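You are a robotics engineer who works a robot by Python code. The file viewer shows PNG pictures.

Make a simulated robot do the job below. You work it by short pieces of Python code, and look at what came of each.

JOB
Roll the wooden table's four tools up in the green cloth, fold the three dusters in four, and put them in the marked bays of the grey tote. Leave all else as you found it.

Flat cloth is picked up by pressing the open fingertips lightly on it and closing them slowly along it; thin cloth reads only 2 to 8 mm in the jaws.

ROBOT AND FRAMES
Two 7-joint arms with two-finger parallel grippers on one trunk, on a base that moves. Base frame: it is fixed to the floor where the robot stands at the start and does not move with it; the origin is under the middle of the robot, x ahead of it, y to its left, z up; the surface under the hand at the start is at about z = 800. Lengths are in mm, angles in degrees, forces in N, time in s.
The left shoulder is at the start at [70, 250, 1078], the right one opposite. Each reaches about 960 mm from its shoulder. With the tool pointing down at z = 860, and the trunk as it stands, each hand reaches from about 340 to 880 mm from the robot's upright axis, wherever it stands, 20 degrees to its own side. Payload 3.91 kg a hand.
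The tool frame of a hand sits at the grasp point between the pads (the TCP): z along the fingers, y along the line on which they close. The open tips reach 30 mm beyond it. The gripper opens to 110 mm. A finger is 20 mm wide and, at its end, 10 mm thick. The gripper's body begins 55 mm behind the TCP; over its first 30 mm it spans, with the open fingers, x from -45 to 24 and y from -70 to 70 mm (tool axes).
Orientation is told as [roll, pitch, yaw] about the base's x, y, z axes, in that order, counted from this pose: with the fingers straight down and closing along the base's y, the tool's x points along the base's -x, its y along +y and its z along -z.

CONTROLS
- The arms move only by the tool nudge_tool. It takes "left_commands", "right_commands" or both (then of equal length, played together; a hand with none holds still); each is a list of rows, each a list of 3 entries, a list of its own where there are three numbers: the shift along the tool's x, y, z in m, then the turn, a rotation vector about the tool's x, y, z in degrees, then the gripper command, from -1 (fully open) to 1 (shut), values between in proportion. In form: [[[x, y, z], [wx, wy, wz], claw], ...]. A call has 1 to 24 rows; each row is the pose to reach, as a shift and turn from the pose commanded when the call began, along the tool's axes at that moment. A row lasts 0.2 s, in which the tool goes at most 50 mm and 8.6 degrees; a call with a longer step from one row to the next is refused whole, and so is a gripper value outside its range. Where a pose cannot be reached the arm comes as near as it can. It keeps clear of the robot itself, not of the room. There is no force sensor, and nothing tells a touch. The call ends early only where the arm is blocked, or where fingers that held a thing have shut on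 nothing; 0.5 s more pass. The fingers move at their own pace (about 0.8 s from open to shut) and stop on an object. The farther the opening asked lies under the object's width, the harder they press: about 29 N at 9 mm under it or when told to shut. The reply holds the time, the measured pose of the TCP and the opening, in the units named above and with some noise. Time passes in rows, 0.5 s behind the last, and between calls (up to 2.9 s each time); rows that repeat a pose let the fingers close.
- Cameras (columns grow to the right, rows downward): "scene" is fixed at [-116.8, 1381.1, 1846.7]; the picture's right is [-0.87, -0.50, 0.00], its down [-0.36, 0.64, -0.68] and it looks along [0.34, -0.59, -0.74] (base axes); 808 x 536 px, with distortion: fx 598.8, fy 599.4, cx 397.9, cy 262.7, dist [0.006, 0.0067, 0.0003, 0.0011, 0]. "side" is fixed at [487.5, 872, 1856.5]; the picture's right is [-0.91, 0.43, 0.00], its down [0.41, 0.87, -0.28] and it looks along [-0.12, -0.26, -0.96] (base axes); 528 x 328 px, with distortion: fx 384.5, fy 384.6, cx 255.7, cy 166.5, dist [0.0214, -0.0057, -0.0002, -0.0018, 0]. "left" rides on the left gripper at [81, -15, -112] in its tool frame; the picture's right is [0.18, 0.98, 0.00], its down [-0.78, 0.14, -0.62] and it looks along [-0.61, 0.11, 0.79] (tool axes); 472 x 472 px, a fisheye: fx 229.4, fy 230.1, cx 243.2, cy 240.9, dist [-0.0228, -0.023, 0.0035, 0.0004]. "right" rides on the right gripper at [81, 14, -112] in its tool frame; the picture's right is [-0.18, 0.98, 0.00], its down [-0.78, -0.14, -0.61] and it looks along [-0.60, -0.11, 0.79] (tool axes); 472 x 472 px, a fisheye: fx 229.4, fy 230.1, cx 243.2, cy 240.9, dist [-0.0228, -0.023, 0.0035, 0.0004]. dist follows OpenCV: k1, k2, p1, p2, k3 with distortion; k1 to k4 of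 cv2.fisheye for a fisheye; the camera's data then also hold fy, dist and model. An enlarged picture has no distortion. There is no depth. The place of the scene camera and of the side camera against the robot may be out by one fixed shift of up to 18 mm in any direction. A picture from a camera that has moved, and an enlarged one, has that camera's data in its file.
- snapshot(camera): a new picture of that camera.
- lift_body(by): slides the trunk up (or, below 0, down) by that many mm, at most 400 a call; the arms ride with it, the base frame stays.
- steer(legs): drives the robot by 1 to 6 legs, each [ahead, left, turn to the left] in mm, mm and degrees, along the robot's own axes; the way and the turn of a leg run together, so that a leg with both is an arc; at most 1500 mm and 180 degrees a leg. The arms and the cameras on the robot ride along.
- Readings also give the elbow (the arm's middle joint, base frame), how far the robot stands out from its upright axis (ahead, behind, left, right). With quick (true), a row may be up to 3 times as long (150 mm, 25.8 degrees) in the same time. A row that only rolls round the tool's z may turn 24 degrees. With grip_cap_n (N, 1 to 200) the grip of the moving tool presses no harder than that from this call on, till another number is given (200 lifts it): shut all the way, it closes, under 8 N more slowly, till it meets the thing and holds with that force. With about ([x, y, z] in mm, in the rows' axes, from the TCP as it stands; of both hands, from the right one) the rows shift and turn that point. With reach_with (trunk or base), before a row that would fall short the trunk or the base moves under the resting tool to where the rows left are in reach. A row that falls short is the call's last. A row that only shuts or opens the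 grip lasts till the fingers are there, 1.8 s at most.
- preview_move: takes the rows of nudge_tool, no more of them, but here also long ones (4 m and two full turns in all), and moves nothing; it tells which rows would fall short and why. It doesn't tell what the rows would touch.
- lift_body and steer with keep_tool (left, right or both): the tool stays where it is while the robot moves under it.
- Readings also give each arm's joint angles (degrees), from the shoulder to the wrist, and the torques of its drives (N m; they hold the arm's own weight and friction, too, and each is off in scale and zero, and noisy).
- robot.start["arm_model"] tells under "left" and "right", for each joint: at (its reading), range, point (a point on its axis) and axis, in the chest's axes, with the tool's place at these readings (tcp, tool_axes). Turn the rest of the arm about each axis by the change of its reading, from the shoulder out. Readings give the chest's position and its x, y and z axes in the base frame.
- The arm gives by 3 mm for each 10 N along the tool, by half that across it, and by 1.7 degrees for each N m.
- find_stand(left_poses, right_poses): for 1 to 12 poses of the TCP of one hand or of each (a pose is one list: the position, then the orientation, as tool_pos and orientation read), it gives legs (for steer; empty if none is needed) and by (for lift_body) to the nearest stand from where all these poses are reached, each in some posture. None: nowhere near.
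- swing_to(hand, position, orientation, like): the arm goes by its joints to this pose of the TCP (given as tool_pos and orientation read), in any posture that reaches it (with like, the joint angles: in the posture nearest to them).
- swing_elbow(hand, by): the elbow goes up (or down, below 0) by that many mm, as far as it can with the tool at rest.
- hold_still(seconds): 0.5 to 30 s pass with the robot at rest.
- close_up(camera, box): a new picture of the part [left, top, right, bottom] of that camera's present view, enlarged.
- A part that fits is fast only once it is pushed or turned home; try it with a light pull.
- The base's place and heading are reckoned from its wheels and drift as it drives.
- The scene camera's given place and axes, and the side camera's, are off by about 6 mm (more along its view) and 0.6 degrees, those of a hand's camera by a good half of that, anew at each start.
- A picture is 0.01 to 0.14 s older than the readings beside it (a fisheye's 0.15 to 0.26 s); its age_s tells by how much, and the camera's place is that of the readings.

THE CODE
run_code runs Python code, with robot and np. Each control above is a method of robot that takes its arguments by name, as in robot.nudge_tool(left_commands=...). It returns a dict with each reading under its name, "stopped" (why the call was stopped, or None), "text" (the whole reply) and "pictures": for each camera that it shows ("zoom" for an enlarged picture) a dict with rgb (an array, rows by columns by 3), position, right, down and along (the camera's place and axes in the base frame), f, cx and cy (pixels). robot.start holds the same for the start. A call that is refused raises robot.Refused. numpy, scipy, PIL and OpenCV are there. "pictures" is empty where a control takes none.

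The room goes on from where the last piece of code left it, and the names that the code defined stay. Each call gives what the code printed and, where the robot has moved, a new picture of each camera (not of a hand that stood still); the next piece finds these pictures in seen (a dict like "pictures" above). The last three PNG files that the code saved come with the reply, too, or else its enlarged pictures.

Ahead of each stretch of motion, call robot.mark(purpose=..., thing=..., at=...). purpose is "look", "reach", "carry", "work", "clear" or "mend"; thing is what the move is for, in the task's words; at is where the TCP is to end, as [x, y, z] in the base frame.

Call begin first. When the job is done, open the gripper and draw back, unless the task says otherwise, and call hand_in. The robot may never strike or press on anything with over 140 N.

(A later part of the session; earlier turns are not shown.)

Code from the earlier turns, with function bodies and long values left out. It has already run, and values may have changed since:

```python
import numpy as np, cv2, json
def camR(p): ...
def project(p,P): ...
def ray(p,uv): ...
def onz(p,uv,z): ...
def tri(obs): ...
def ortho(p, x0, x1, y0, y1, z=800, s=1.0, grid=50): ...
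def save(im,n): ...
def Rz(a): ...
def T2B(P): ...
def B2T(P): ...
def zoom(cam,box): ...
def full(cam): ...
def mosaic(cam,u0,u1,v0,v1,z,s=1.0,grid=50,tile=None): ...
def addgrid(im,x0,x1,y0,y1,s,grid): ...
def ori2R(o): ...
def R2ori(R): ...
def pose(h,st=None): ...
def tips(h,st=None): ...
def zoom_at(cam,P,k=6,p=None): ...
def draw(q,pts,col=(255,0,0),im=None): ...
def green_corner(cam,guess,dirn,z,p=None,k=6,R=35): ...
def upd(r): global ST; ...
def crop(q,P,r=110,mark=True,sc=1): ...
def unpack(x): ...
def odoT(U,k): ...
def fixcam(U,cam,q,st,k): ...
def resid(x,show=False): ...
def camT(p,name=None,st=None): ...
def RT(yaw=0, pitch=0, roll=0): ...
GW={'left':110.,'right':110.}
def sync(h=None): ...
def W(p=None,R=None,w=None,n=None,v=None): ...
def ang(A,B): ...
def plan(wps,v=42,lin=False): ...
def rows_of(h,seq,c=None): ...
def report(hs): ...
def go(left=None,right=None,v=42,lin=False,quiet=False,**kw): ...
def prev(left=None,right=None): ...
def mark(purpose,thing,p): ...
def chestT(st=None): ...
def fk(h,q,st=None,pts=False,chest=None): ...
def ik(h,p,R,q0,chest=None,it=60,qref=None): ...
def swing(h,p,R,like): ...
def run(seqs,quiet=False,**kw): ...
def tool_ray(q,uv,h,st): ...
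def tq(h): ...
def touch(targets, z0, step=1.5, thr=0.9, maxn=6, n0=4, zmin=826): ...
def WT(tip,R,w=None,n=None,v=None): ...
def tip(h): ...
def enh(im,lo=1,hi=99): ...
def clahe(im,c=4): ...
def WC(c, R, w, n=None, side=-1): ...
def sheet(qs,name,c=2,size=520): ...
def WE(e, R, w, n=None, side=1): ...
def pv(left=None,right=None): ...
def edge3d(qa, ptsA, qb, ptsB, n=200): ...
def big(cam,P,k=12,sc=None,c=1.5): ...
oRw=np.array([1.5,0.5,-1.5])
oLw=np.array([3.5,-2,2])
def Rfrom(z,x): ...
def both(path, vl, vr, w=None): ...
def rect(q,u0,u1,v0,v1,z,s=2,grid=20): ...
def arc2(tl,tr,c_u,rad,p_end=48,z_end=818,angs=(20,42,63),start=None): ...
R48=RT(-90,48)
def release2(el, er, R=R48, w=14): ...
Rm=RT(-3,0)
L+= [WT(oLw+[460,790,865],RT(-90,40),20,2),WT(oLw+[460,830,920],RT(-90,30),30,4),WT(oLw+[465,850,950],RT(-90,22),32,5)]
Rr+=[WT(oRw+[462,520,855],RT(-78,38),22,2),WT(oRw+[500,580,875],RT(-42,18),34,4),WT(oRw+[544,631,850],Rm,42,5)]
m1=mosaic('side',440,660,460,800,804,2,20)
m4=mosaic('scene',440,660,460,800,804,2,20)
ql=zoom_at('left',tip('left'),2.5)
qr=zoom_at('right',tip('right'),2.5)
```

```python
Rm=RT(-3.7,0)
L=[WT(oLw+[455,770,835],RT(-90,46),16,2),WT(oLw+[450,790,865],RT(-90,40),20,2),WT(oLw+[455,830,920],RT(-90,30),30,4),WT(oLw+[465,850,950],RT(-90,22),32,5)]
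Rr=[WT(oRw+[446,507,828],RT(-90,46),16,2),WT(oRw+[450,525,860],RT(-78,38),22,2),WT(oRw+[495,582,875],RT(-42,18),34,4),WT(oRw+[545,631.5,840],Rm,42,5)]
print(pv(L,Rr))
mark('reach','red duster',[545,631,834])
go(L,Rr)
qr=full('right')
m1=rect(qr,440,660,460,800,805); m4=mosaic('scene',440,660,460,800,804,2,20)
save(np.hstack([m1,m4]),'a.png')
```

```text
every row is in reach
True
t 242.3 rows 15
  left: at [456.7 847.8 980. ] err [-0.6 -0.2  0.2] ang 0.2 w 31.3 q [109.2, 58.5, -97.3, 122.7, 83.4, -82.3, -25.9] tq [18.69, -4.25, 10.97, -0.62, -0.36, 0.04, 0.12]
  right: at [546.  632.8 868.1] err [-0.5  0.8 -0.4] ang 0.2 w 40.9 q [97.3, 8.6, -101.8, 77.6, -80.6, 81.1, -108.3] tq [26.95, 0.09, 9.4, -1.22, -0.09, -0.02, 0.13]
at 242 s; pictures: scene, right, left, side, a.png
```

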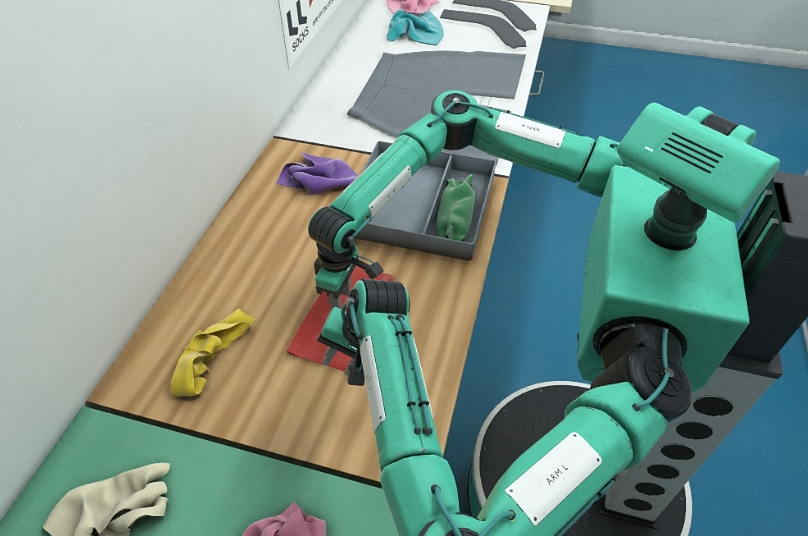

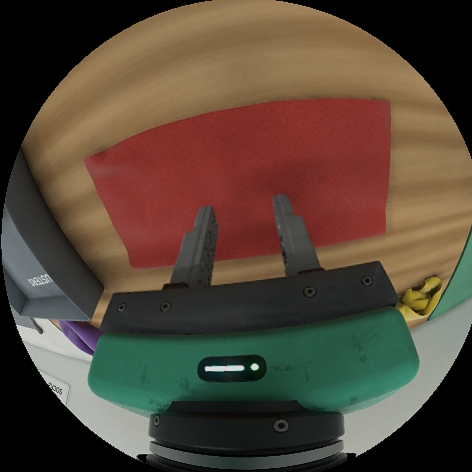

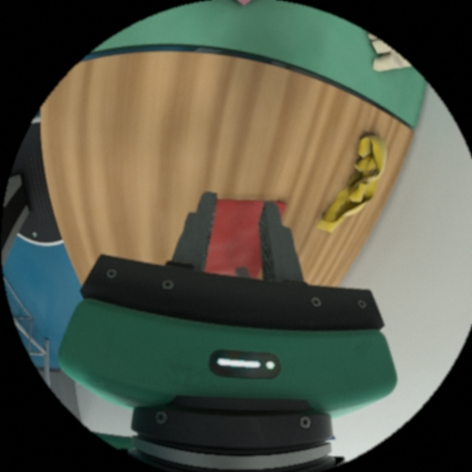

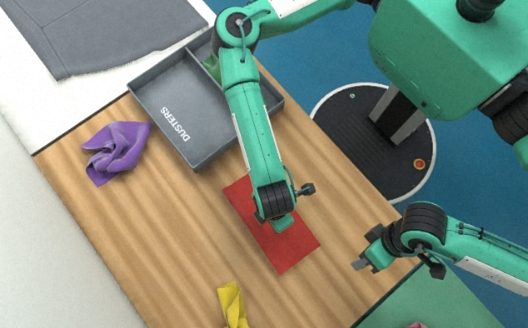

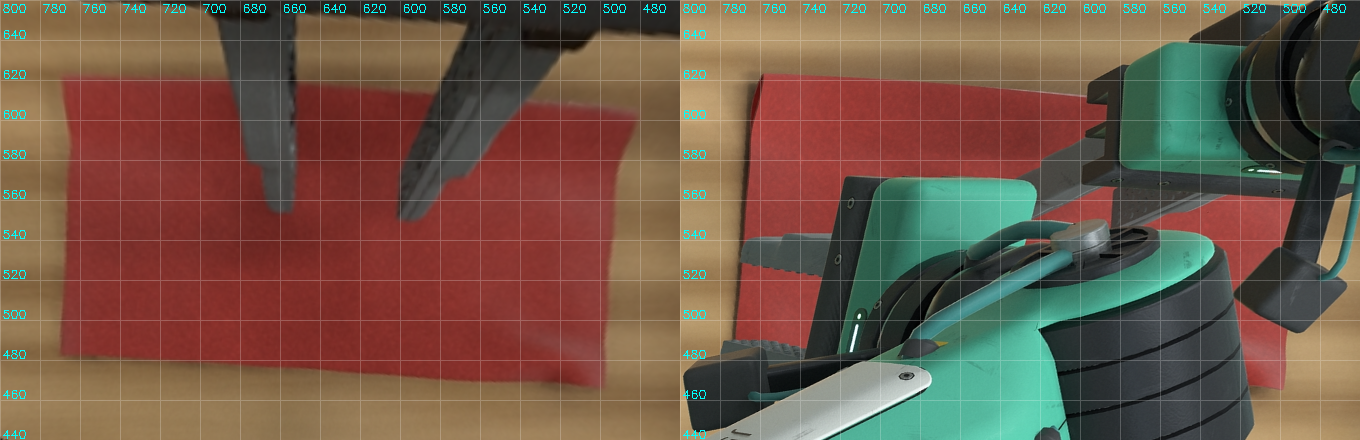

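```python
pc=np.array([545+1.5,631+0.5,831.0])
go(right=[W(pc+[0,0,8],Rm,42,1),W(pc,Rm,42,2)],lin=True)
go(right=[W(pc,Rm,6,5),W(pc,Rm,0,1)],lin=True)
sheet([zoom_at('right',tip('right'),2),zoom_at('left',tip('right'),3)],'a.png',c=1.5)
```

```text
t 243.2 rows 3
  right: at [545.9 632.4 832.7] err [-0.6  0.9  1.7] ang 0.1 w 40.9 q [94.6, 8.4, -103.3, 77.4, -82.9, 78.5, -107.9] tq [23.5, -1.16, 7.31, -1.16, 0.1, -0.14, 0.08]
t 245.8 rows 6
  right: at [546.2 632.4 832.7] err [-0.3  0.9  1.7] ang 0.1 w 2.1 q [95.6, 8.1, -104.4, 77.3, -81.5, 77.9, -108.4] tq [24.83, -0.43, 7.28, -1.8, -0.08, 0.04, 0.06]
a.png offsets [  0 472]
at 246 s; pictures: scene, right, side, a.png
```

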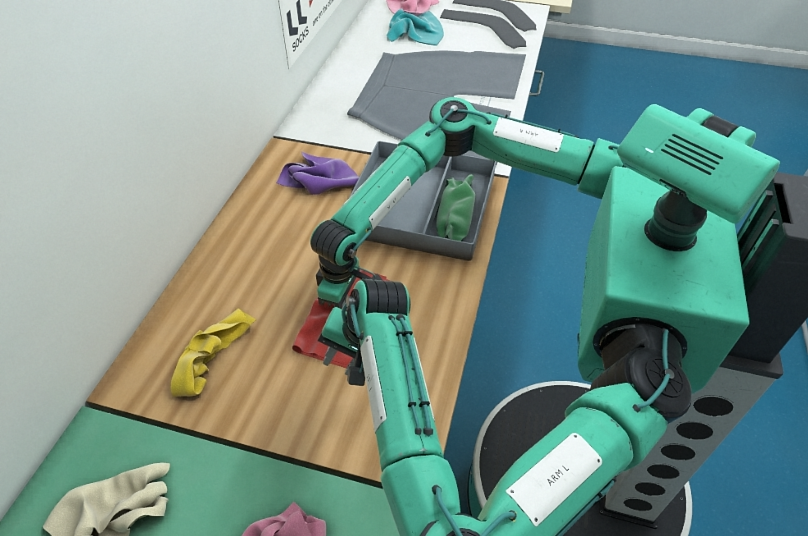

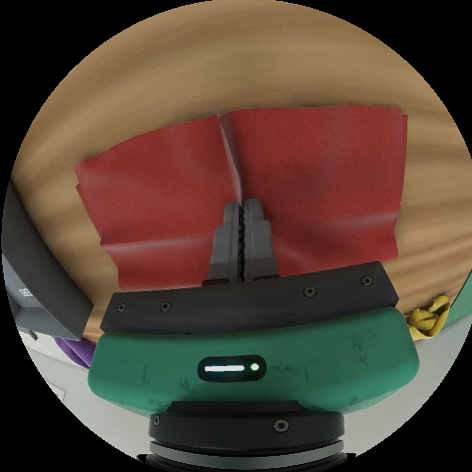

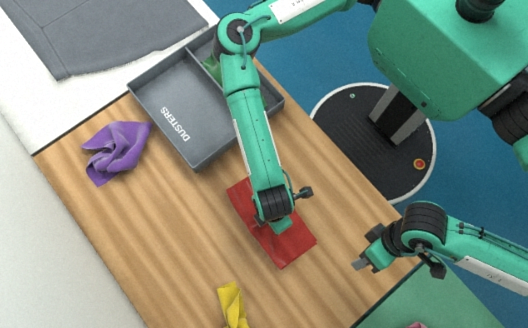

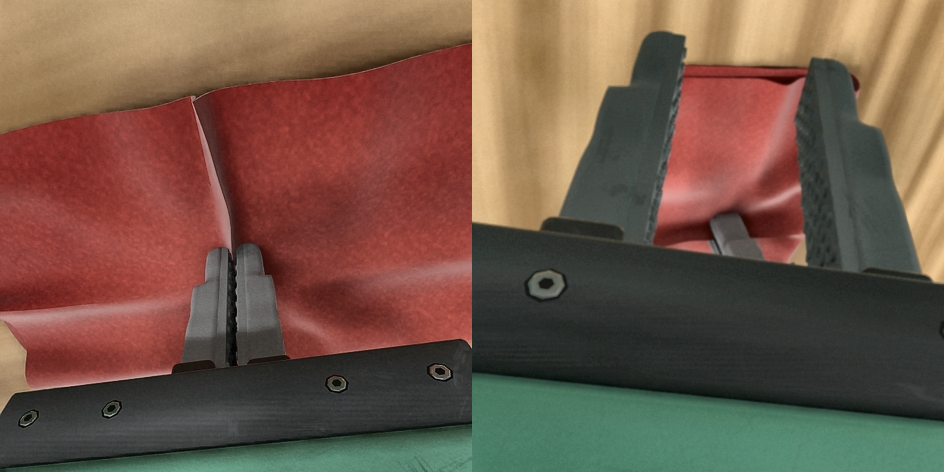

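```python
m1=mosaic('right',440,660,460,800,804,2,20,tile=2.5); m4=mosaic('scene',440,660,460,800,804,2,20); m2=mosaic('side',440,660,460,800,804,2,20); m3=mosaic('left',440,660,460,800,804,2,20,tile=4)
save(np.vstack([np.hstack([clahe(m1,2),clahe(m4,2)]),np.hstack([clahe(m2,2),clahe(m3,2)])]),'a.png')
sheet([zoom_at('right',[480,631,810],5),zoom_at('right',[530,750,805],4),zoom_at('right',[530,515,805],4)],'b.png',c=2)
```

```text
b.png offsets [  0 472 944]
at 246 s; pictures: a.png, b.png
```

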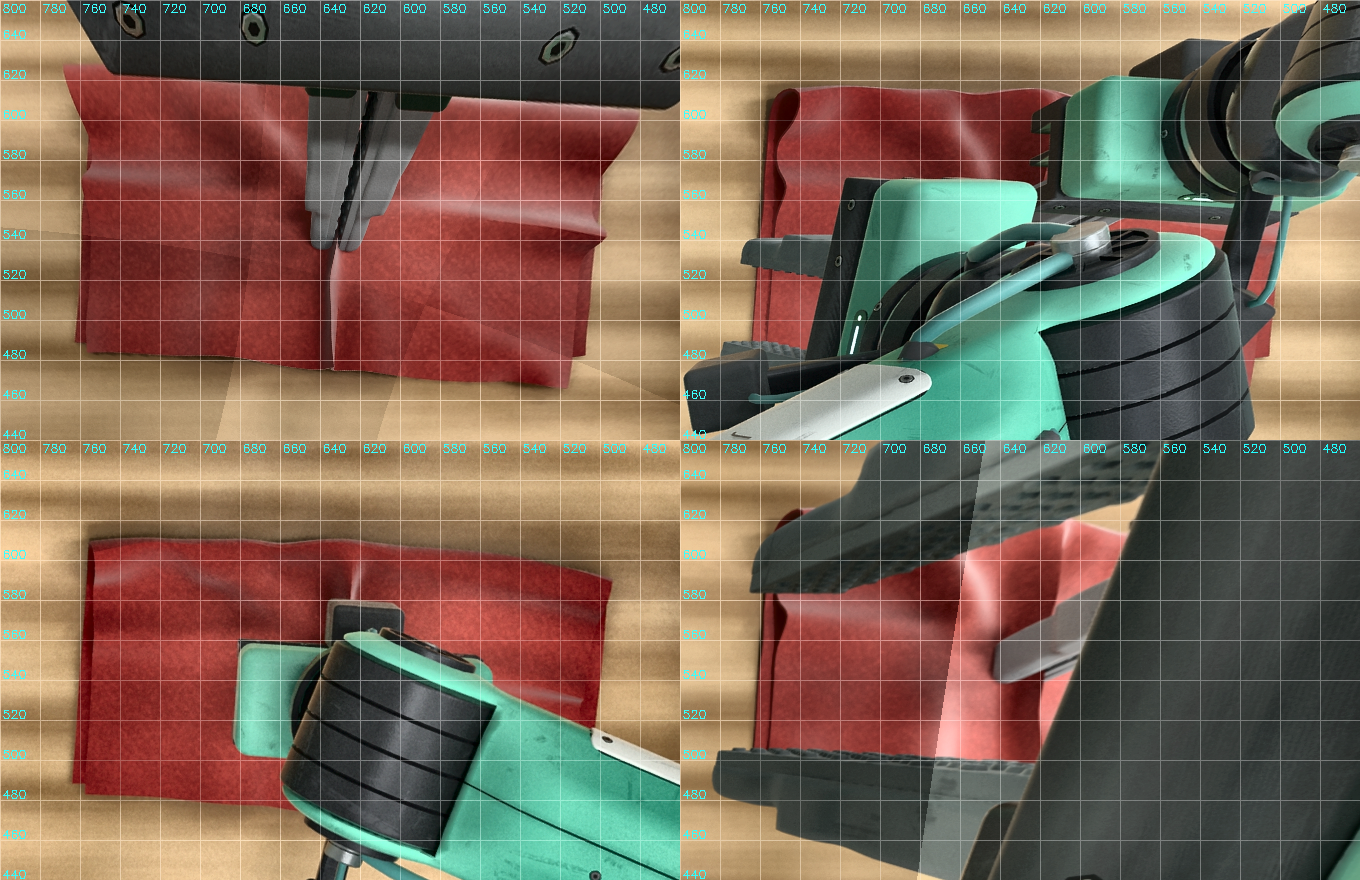

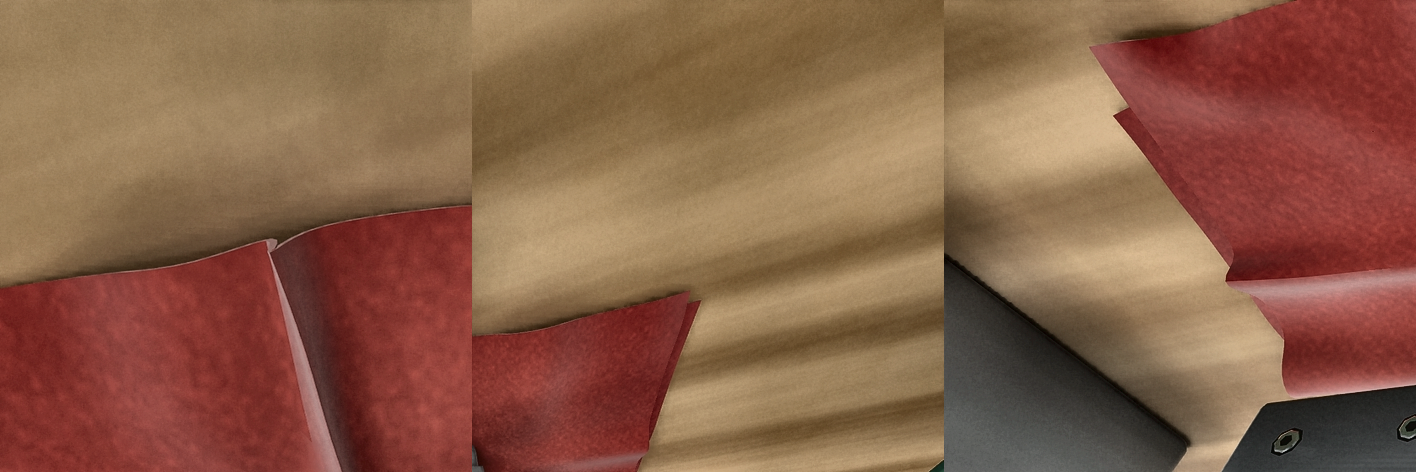

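```python
mark('mend','red duster',pc)
go(right=[W(pc,Rm,46,5)],lin=True)
m1=mosaic('right',440,660,460,800,804,2,20,tile=2.5); m2=mosaic('side',440,660,460,800,804,2,20)
save(np.hstack([clahe(m1,2),clahe(m2,2)]),'a.png')
```

```text
t 248.4 rows 5
  right: at [546.5 632.6 832.8] err [-0.   1.1  1.8] ang 0.2 w 45.6 q [95.6, 8.0, -104.4, 77.1, -81.5, 78.0, -108.2] tq [24.68, -1.32, 8.01, -0.82, -0.02, -0.22, 0.13]
at 248 s; pictures: scene, right, side, a.png
```

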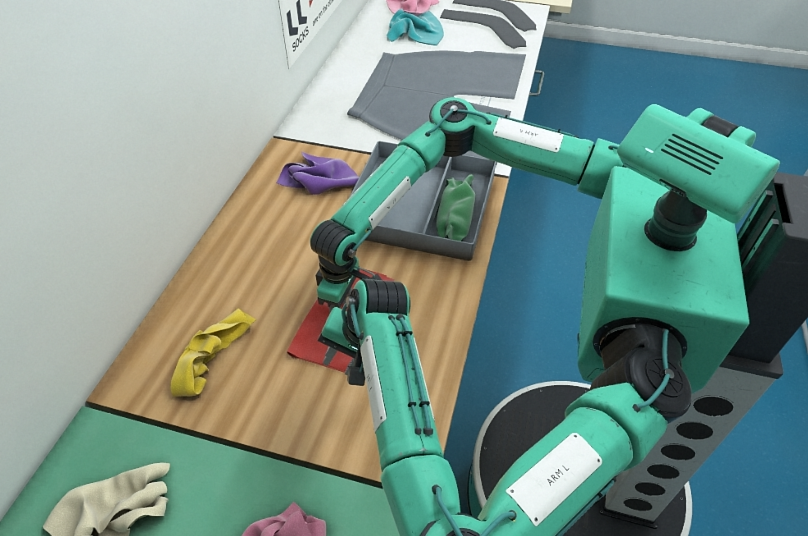

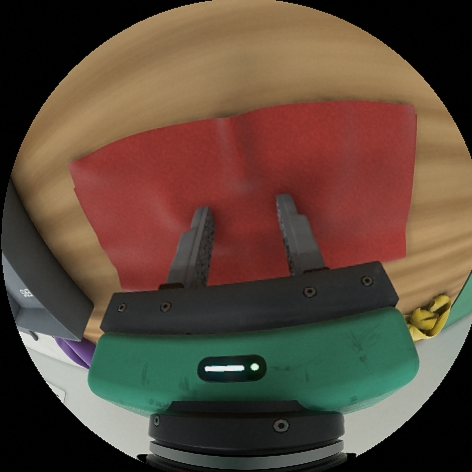

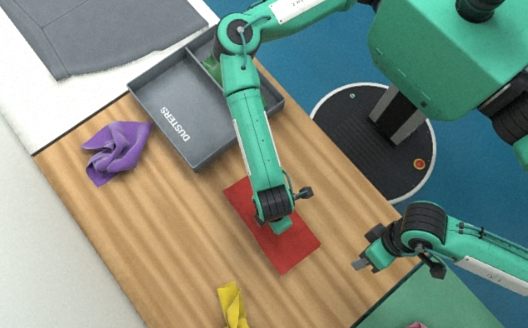

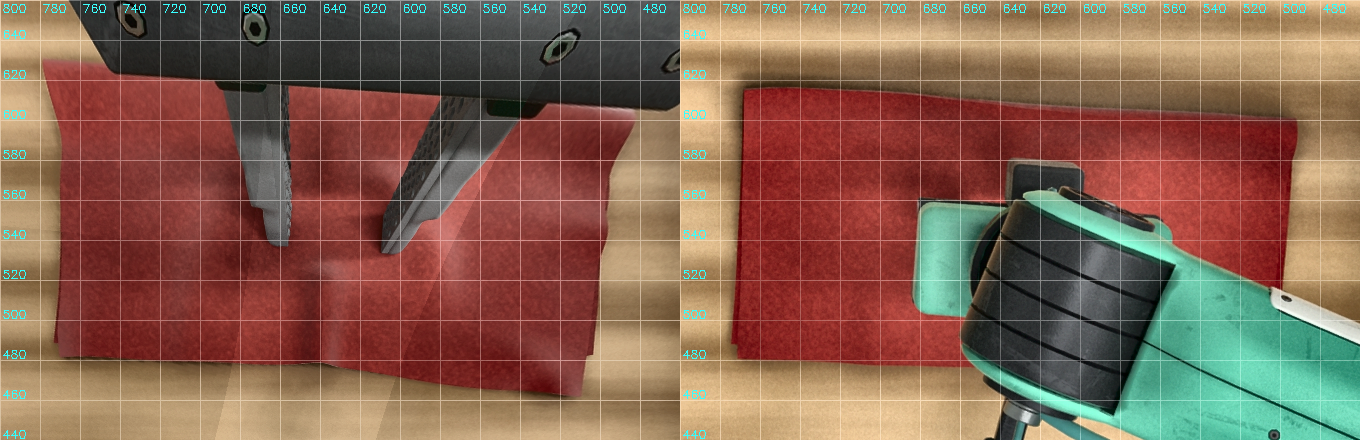

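```python
pc2=pc+[0,0,-3.5]
mark('reach','red duster',pc2)
go(right=[W(pc2,Rm,46,1),W(pc2,Rm,6,8),W(pc2,Rm,0,1)],lin=True)
m1=mosaic('right',440,660,460,800,804,2,20,tile=2.5); m2=mosaic('side',440,660,460,800,804,2,20)
save(np.hstack([clahe(m1,2),clahe(m2,2)]),'a.png')
sheet([zoom_at('right',tip('right'),3),zoom_at('right',[490,631,810],4)],'b.png',c=1.5)
```

```text
t 255.5 rows 10
  right: at [546.3 632.5 832.6] err [-0.2  1.   5.1] ang 0.6 w 2.9 q [95.5, 8.4, -104.3, 77.7, -81.9, 77.3, -107.9] tq [21.25, -0.43, 4.83, -0.43, 0.09, 0.34, 0.02]
b.png offsets [  0 472]
at 256 s; pictures: scene, right, side, a.png, b.png
```

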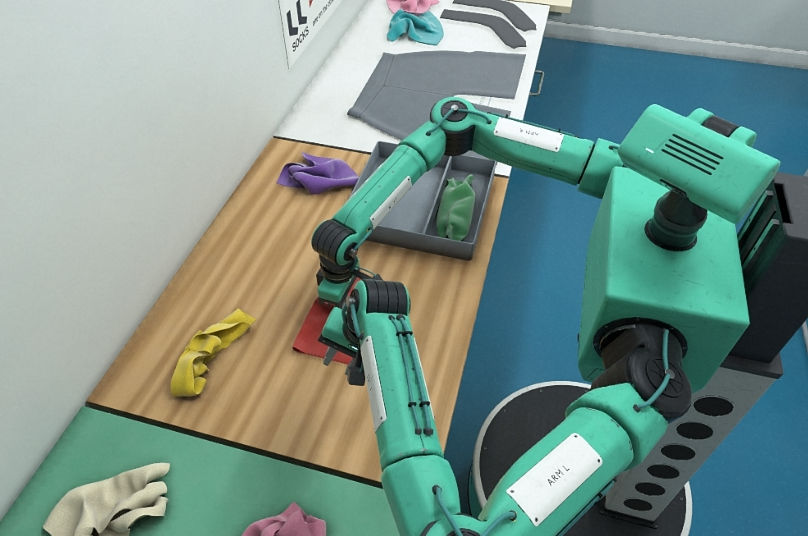

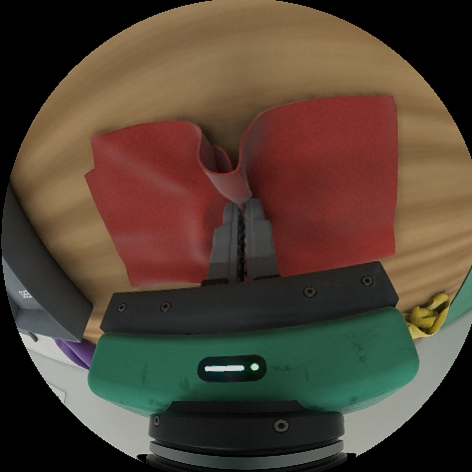

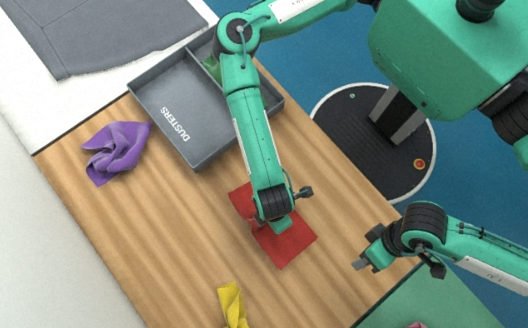

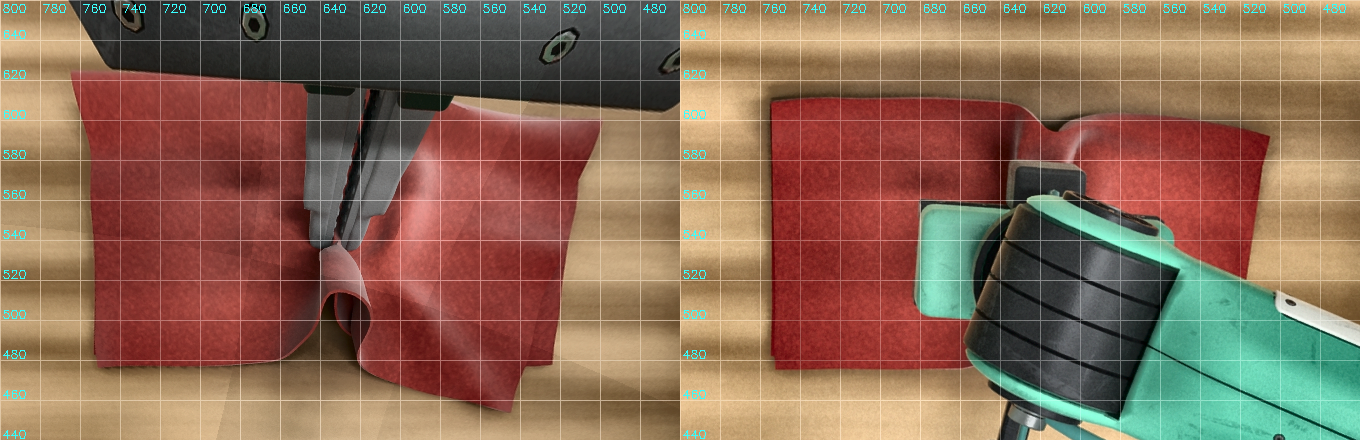

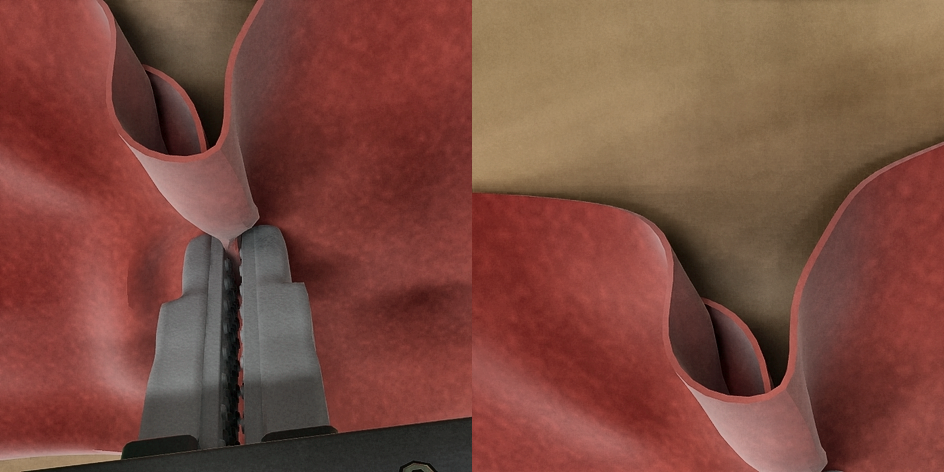

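```python
mark('work','red duster',pc+[0,0,150])
go(right=[W(pc+[0,0,20],Rm,0,2),W(pc+[0,-4,85],Rm,0,2),W(pc+[0,-15,150],Rm,0,3)])
t=tip('right')+[0,0,-50]
sheet([zoom_at('right',t,1.8),zoom_at('left',t,2.5)],'a.png',c=1.5)
sheet([zoom_at('scene',t,5),zoom_at('side',t,4)],'b.png',c=1.5)
```

```text
t 257.4 rows 7
  right: at [546.3 616.9 980.9] err [-0.2  0.4 -0.1] ang 0.3 w 2.9 q [105.7, 10.8, -96.8, 77.5, -74.3, 89.3, -110.1] tq [26.44, -0.15, 9.41, -2.44, 0.01, 0.15, 0.1]
a.png offsets [  0 472]
b.png offsets [  0 808]
at 259 s; pictures: scene, right, side, a.png, b.png
```

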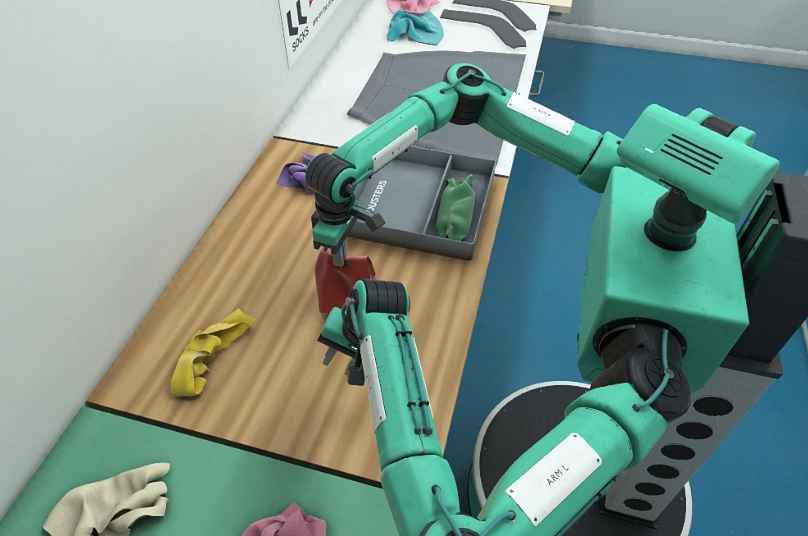

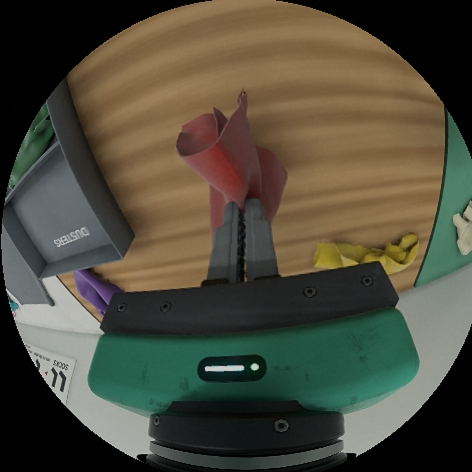

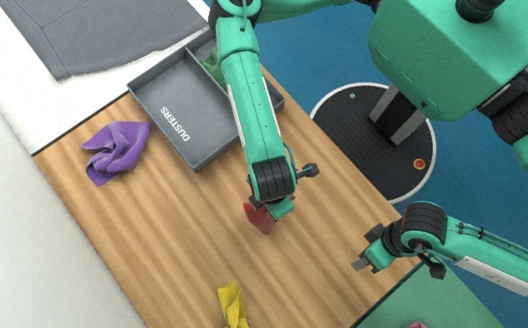

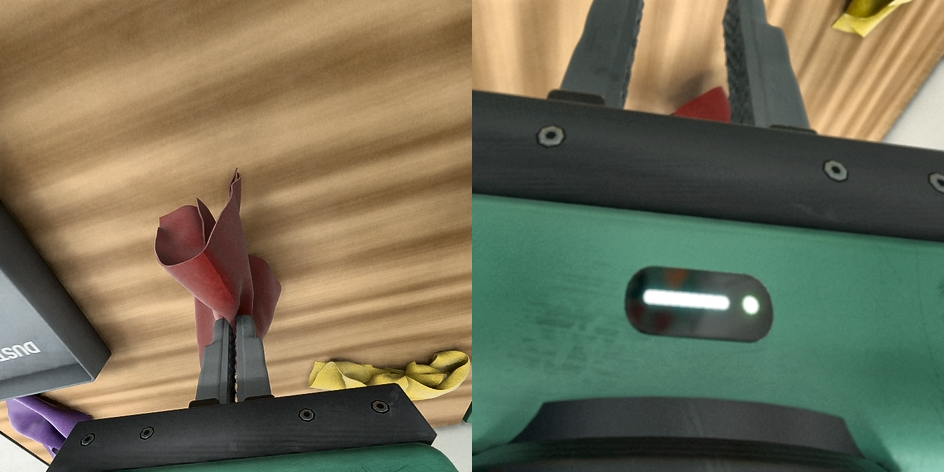

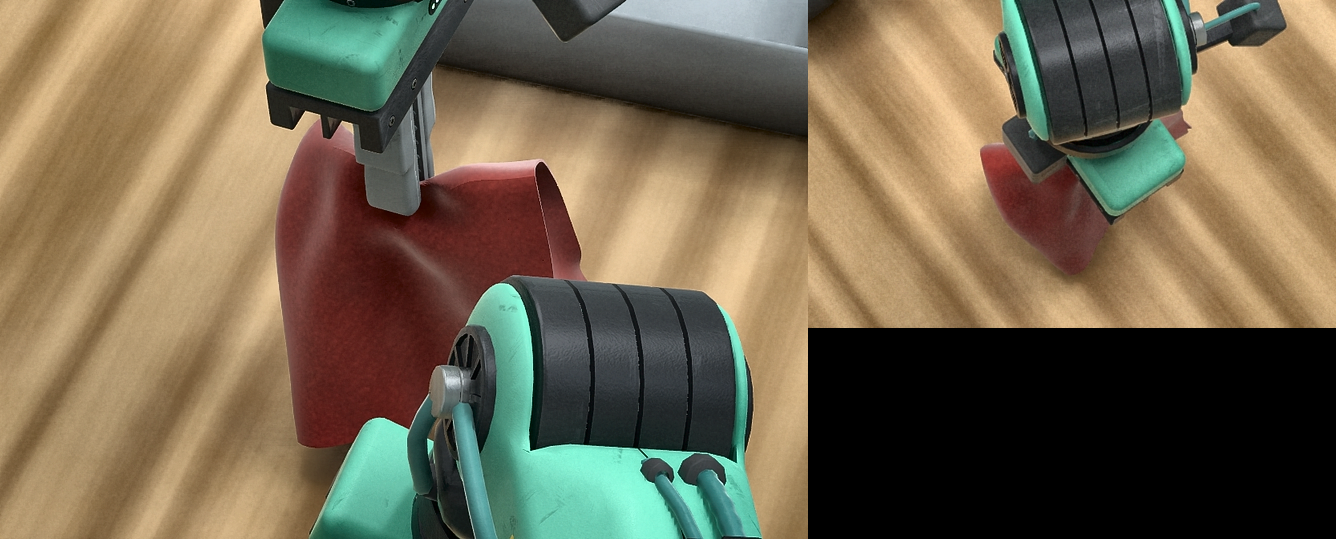

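```python
ub=527
Rr=[WT(oRw+[535,500,950],RT(-1,0,2),0),WT(oRw+[ub,420,938],RT(0,0,6),0,3),WT(oRw+[ub,360,914],RT(0,0,12),0,2),WT(oRw+[ub,300,884],RT(0,0,16),0,2),WT(oRw+[ub,225,846],RT(0,0,16),0,3),WT(oRw+[ub,160,826],RT(0,0,13),0,3)]
print(pv(right=Rr+[WT(oRw+[ub,142,816],RT(0,0,12),0,2)]))
mark('carry','red duster',[ub,136,845])
go(right=Rr)
m2=mosaic('side',410,650,70,430,810,2,20); m4=mosaic('scene',410,650,70,430,810,2,20)
save(np.hstack([clahe(m2,1.5),clahe(m4,1.5)]),'a.png')
sheet([zoom_at('right',tip('right')+[0,40,-10],1.8)],'b.png',c=1.5)
```

```text
every row is in reach
True
t 263.2 rows 16
  right: at [527.9 153.1 852.8] err [-0.6 -0.6 -0.9] ang 0.3 w 2.9 q [93.9, 65.3, -99.1, 88.5, -76.2, 79.6, -158.4] tq [19.04, -1.84, 9.3, -0.24, -0.01, -0.02, 0.1]
b.png offsets [0]
at 263 s; pictures: scene, right, side, a.png, b.png
```

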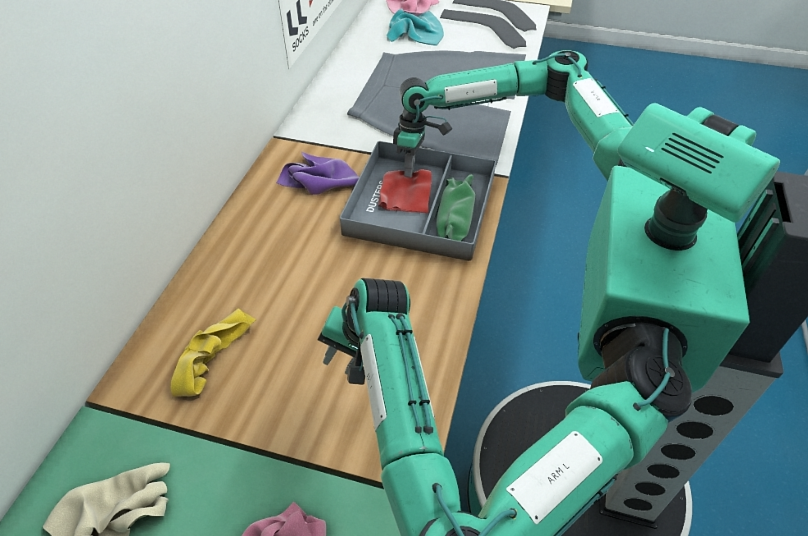

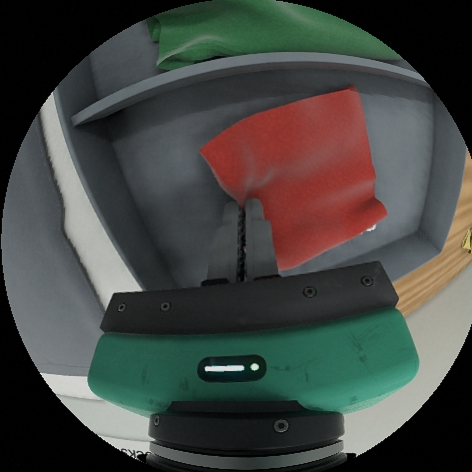

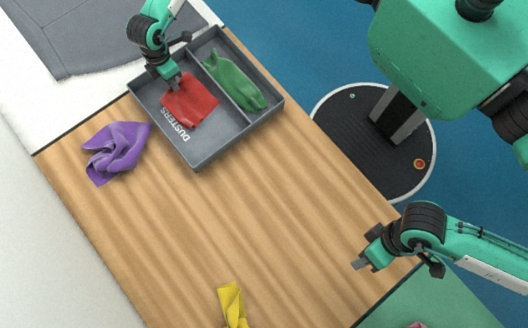

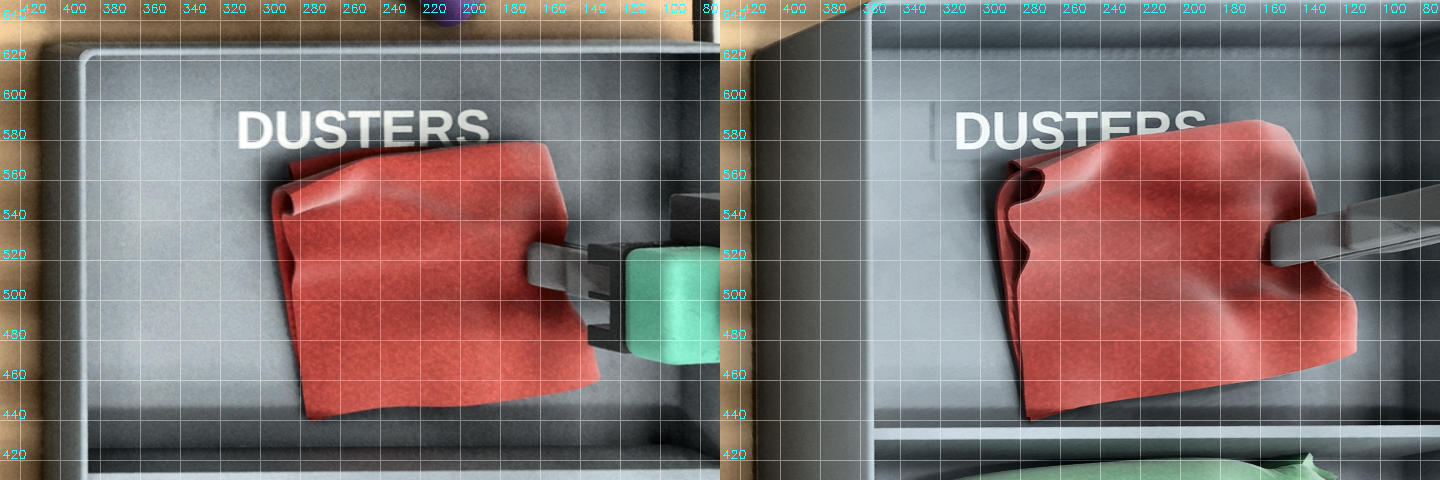

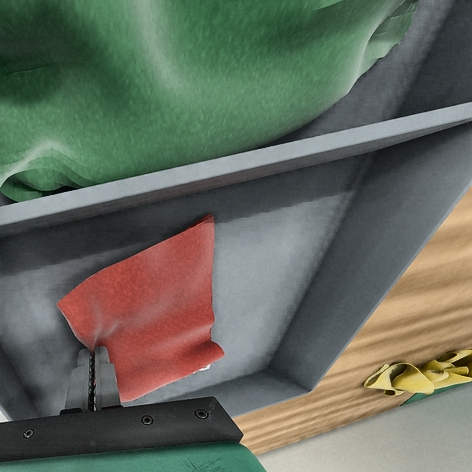

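```python
Rl=RT(0,0,12); print(Rl[:,1])
e=oRw+[ub+3,147,817]
go(right=[WE(e,Rl,0,2,side=1)],quiet=True)
mark('clear','red duster',[ub+3,130,920])
go(right=[WE(e,Rl,15,2,side=1),WE(e+[0,-3,14],Rl,16,1,side=1),WT(oRw+[ub+8,140,900],RT(0,0,8),22,3)])
m2=mosaic('side',410,650,70,430,810,2,20); m4=mosaic('scene',410,650,70,430,810,2,20)
save(np.hstack([clahe(m2,1.5),clahe(m4,1.5)]),'a.png')
P1=zoom_at('side',[760,210,815],5); P2=zoom_at('scene',[760,210,815],6)
sheet([P1,P2],'b.png',c=1.5)
```

```text
[0.   0.98 0.21]
t 265.7 rows 6
  right: at [536.1 136.  927. ] err [-0.4 -0.3 -1.2] ang 0.2 w 22.1 q [101.4, 64.2, -98.3, 86.4, -77.8, 89.0, -157.5] tq [18.69, -3.29, 9.72, -0.82, -0.02, -0.11, 0.12]
b.png offsets [  0 528]
at 266 s; pictures: scene, right, side, a.png, b.png
```

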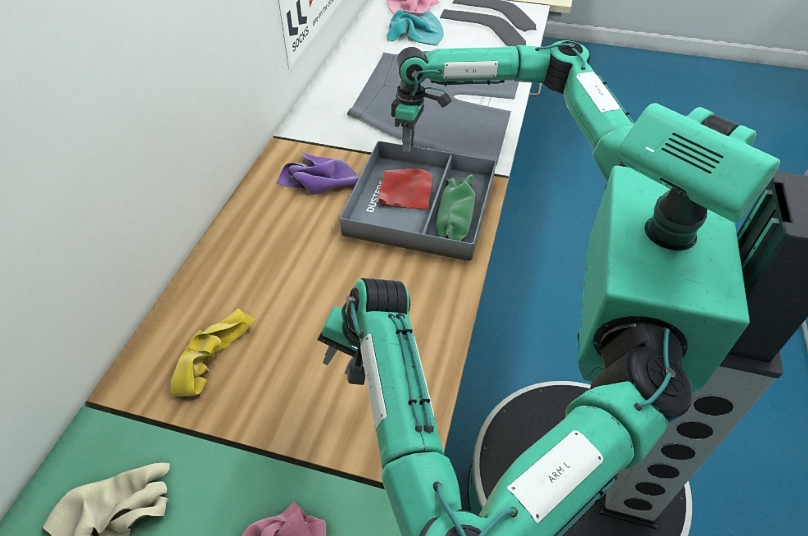

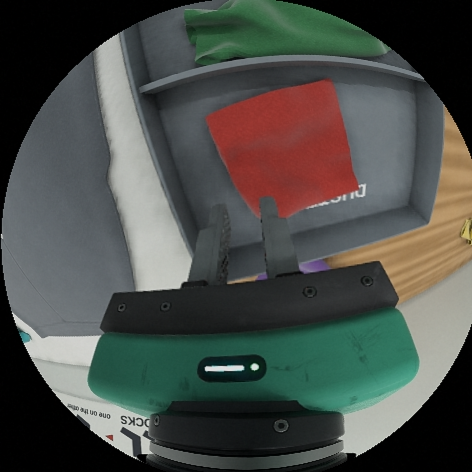

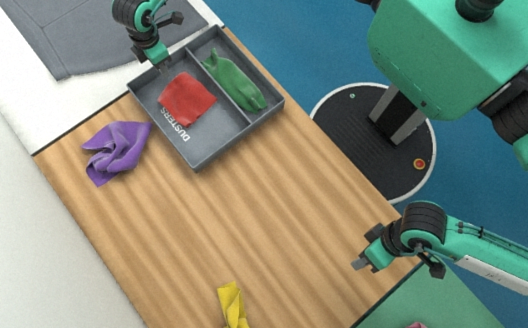

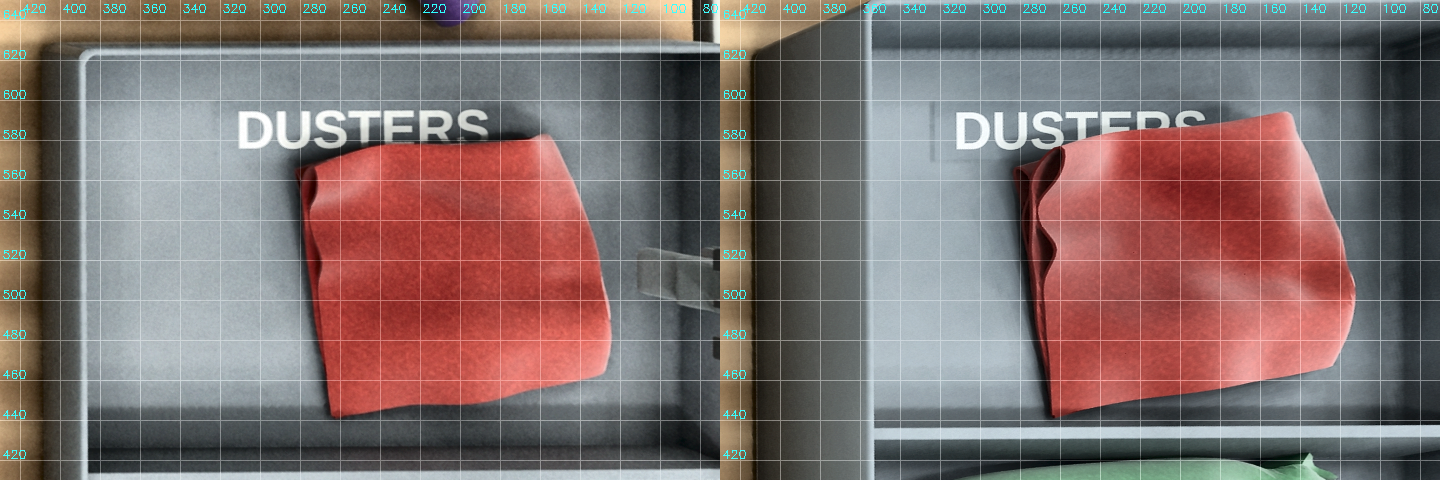

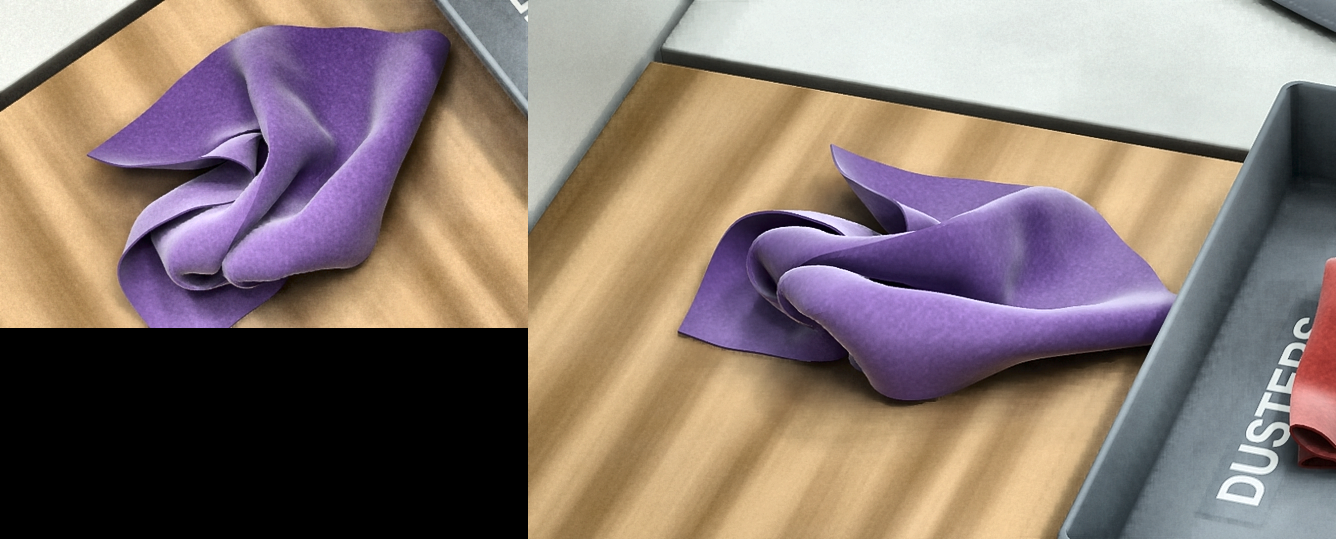

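```python
print(tri([(P1,(88,155)),(P2,(833-528,145))]))
P1b=zoom_at('side',[800,200,815],6); P2b=zoom_at('scene',[790,190,815],10)
im=cv2.resize(clahe(P1b['rgb'],1.5),None,fx=2,fy=2,interpolation=cv2.INTER_CUBIC); save(im,'a.png'); save(clahe(P2b['rgb'],1.5),'b.png')
save(clahe(mosaic('side',620,900,90,330,810,3,20),1.5),'c.png')
```

```text
(array([832.62, 148.05, 826.41]), [0.09298744727382334, 0.09298744727395364])
at 266 s; pictures: a.png, b.png, c.png
```

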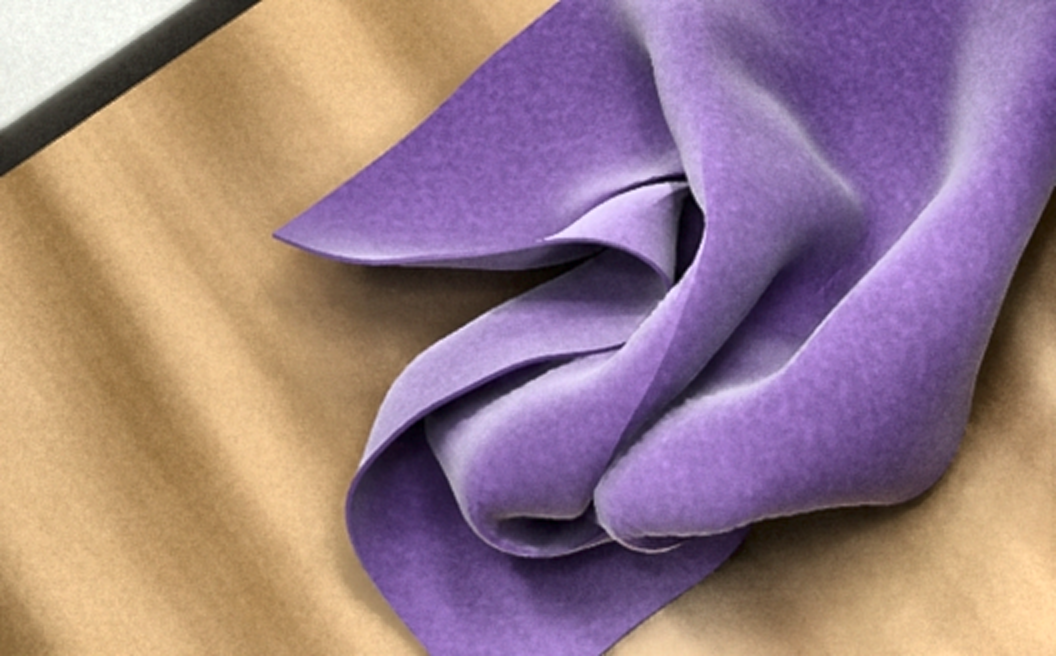

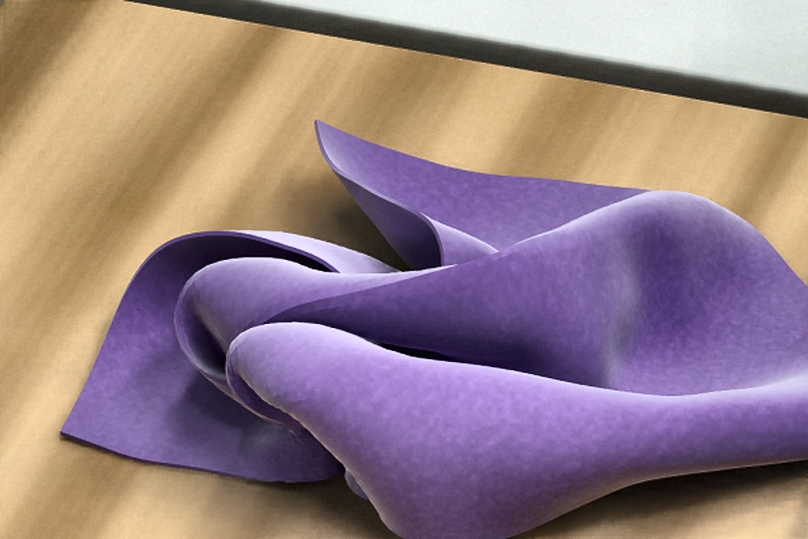

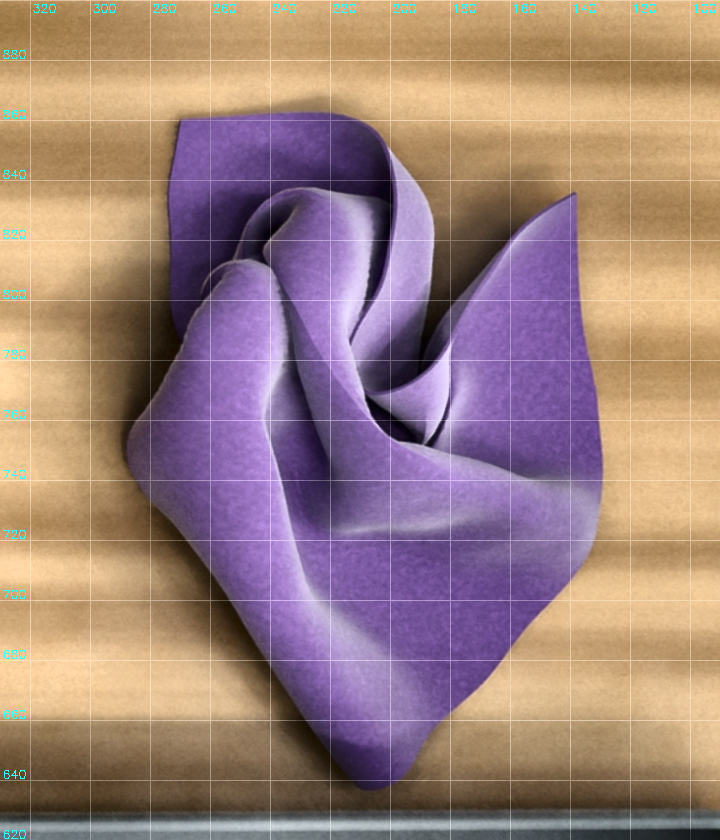

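```python
Y2=zoom_at('scene',[775,800,815],5); Y4=zoom_at('left',[775,800,815],4); Y3=zoom_at('side',[750,720,815],6)
save(cv2.resize(clahe(Y2['rgb'],1.5),None,fx=1.7,fy=1.7,interpolation=cv2.INTER_CUBIC),'a.png')
save(cv2.resize(clahe(Y4['rgb'],1.5),None,fx=1.7,fy=1.7,interpolation=cv2.INTER_CUBIC),'b.png')
save(cv2.resize(clahe(Y3['rgb'],1.5),None,fx=2,fy=2,interpolation=cv2.INTER_CUBIC),'c.png')
```

```text
at 266 s; pictures: a.png, b.png, c.png
```

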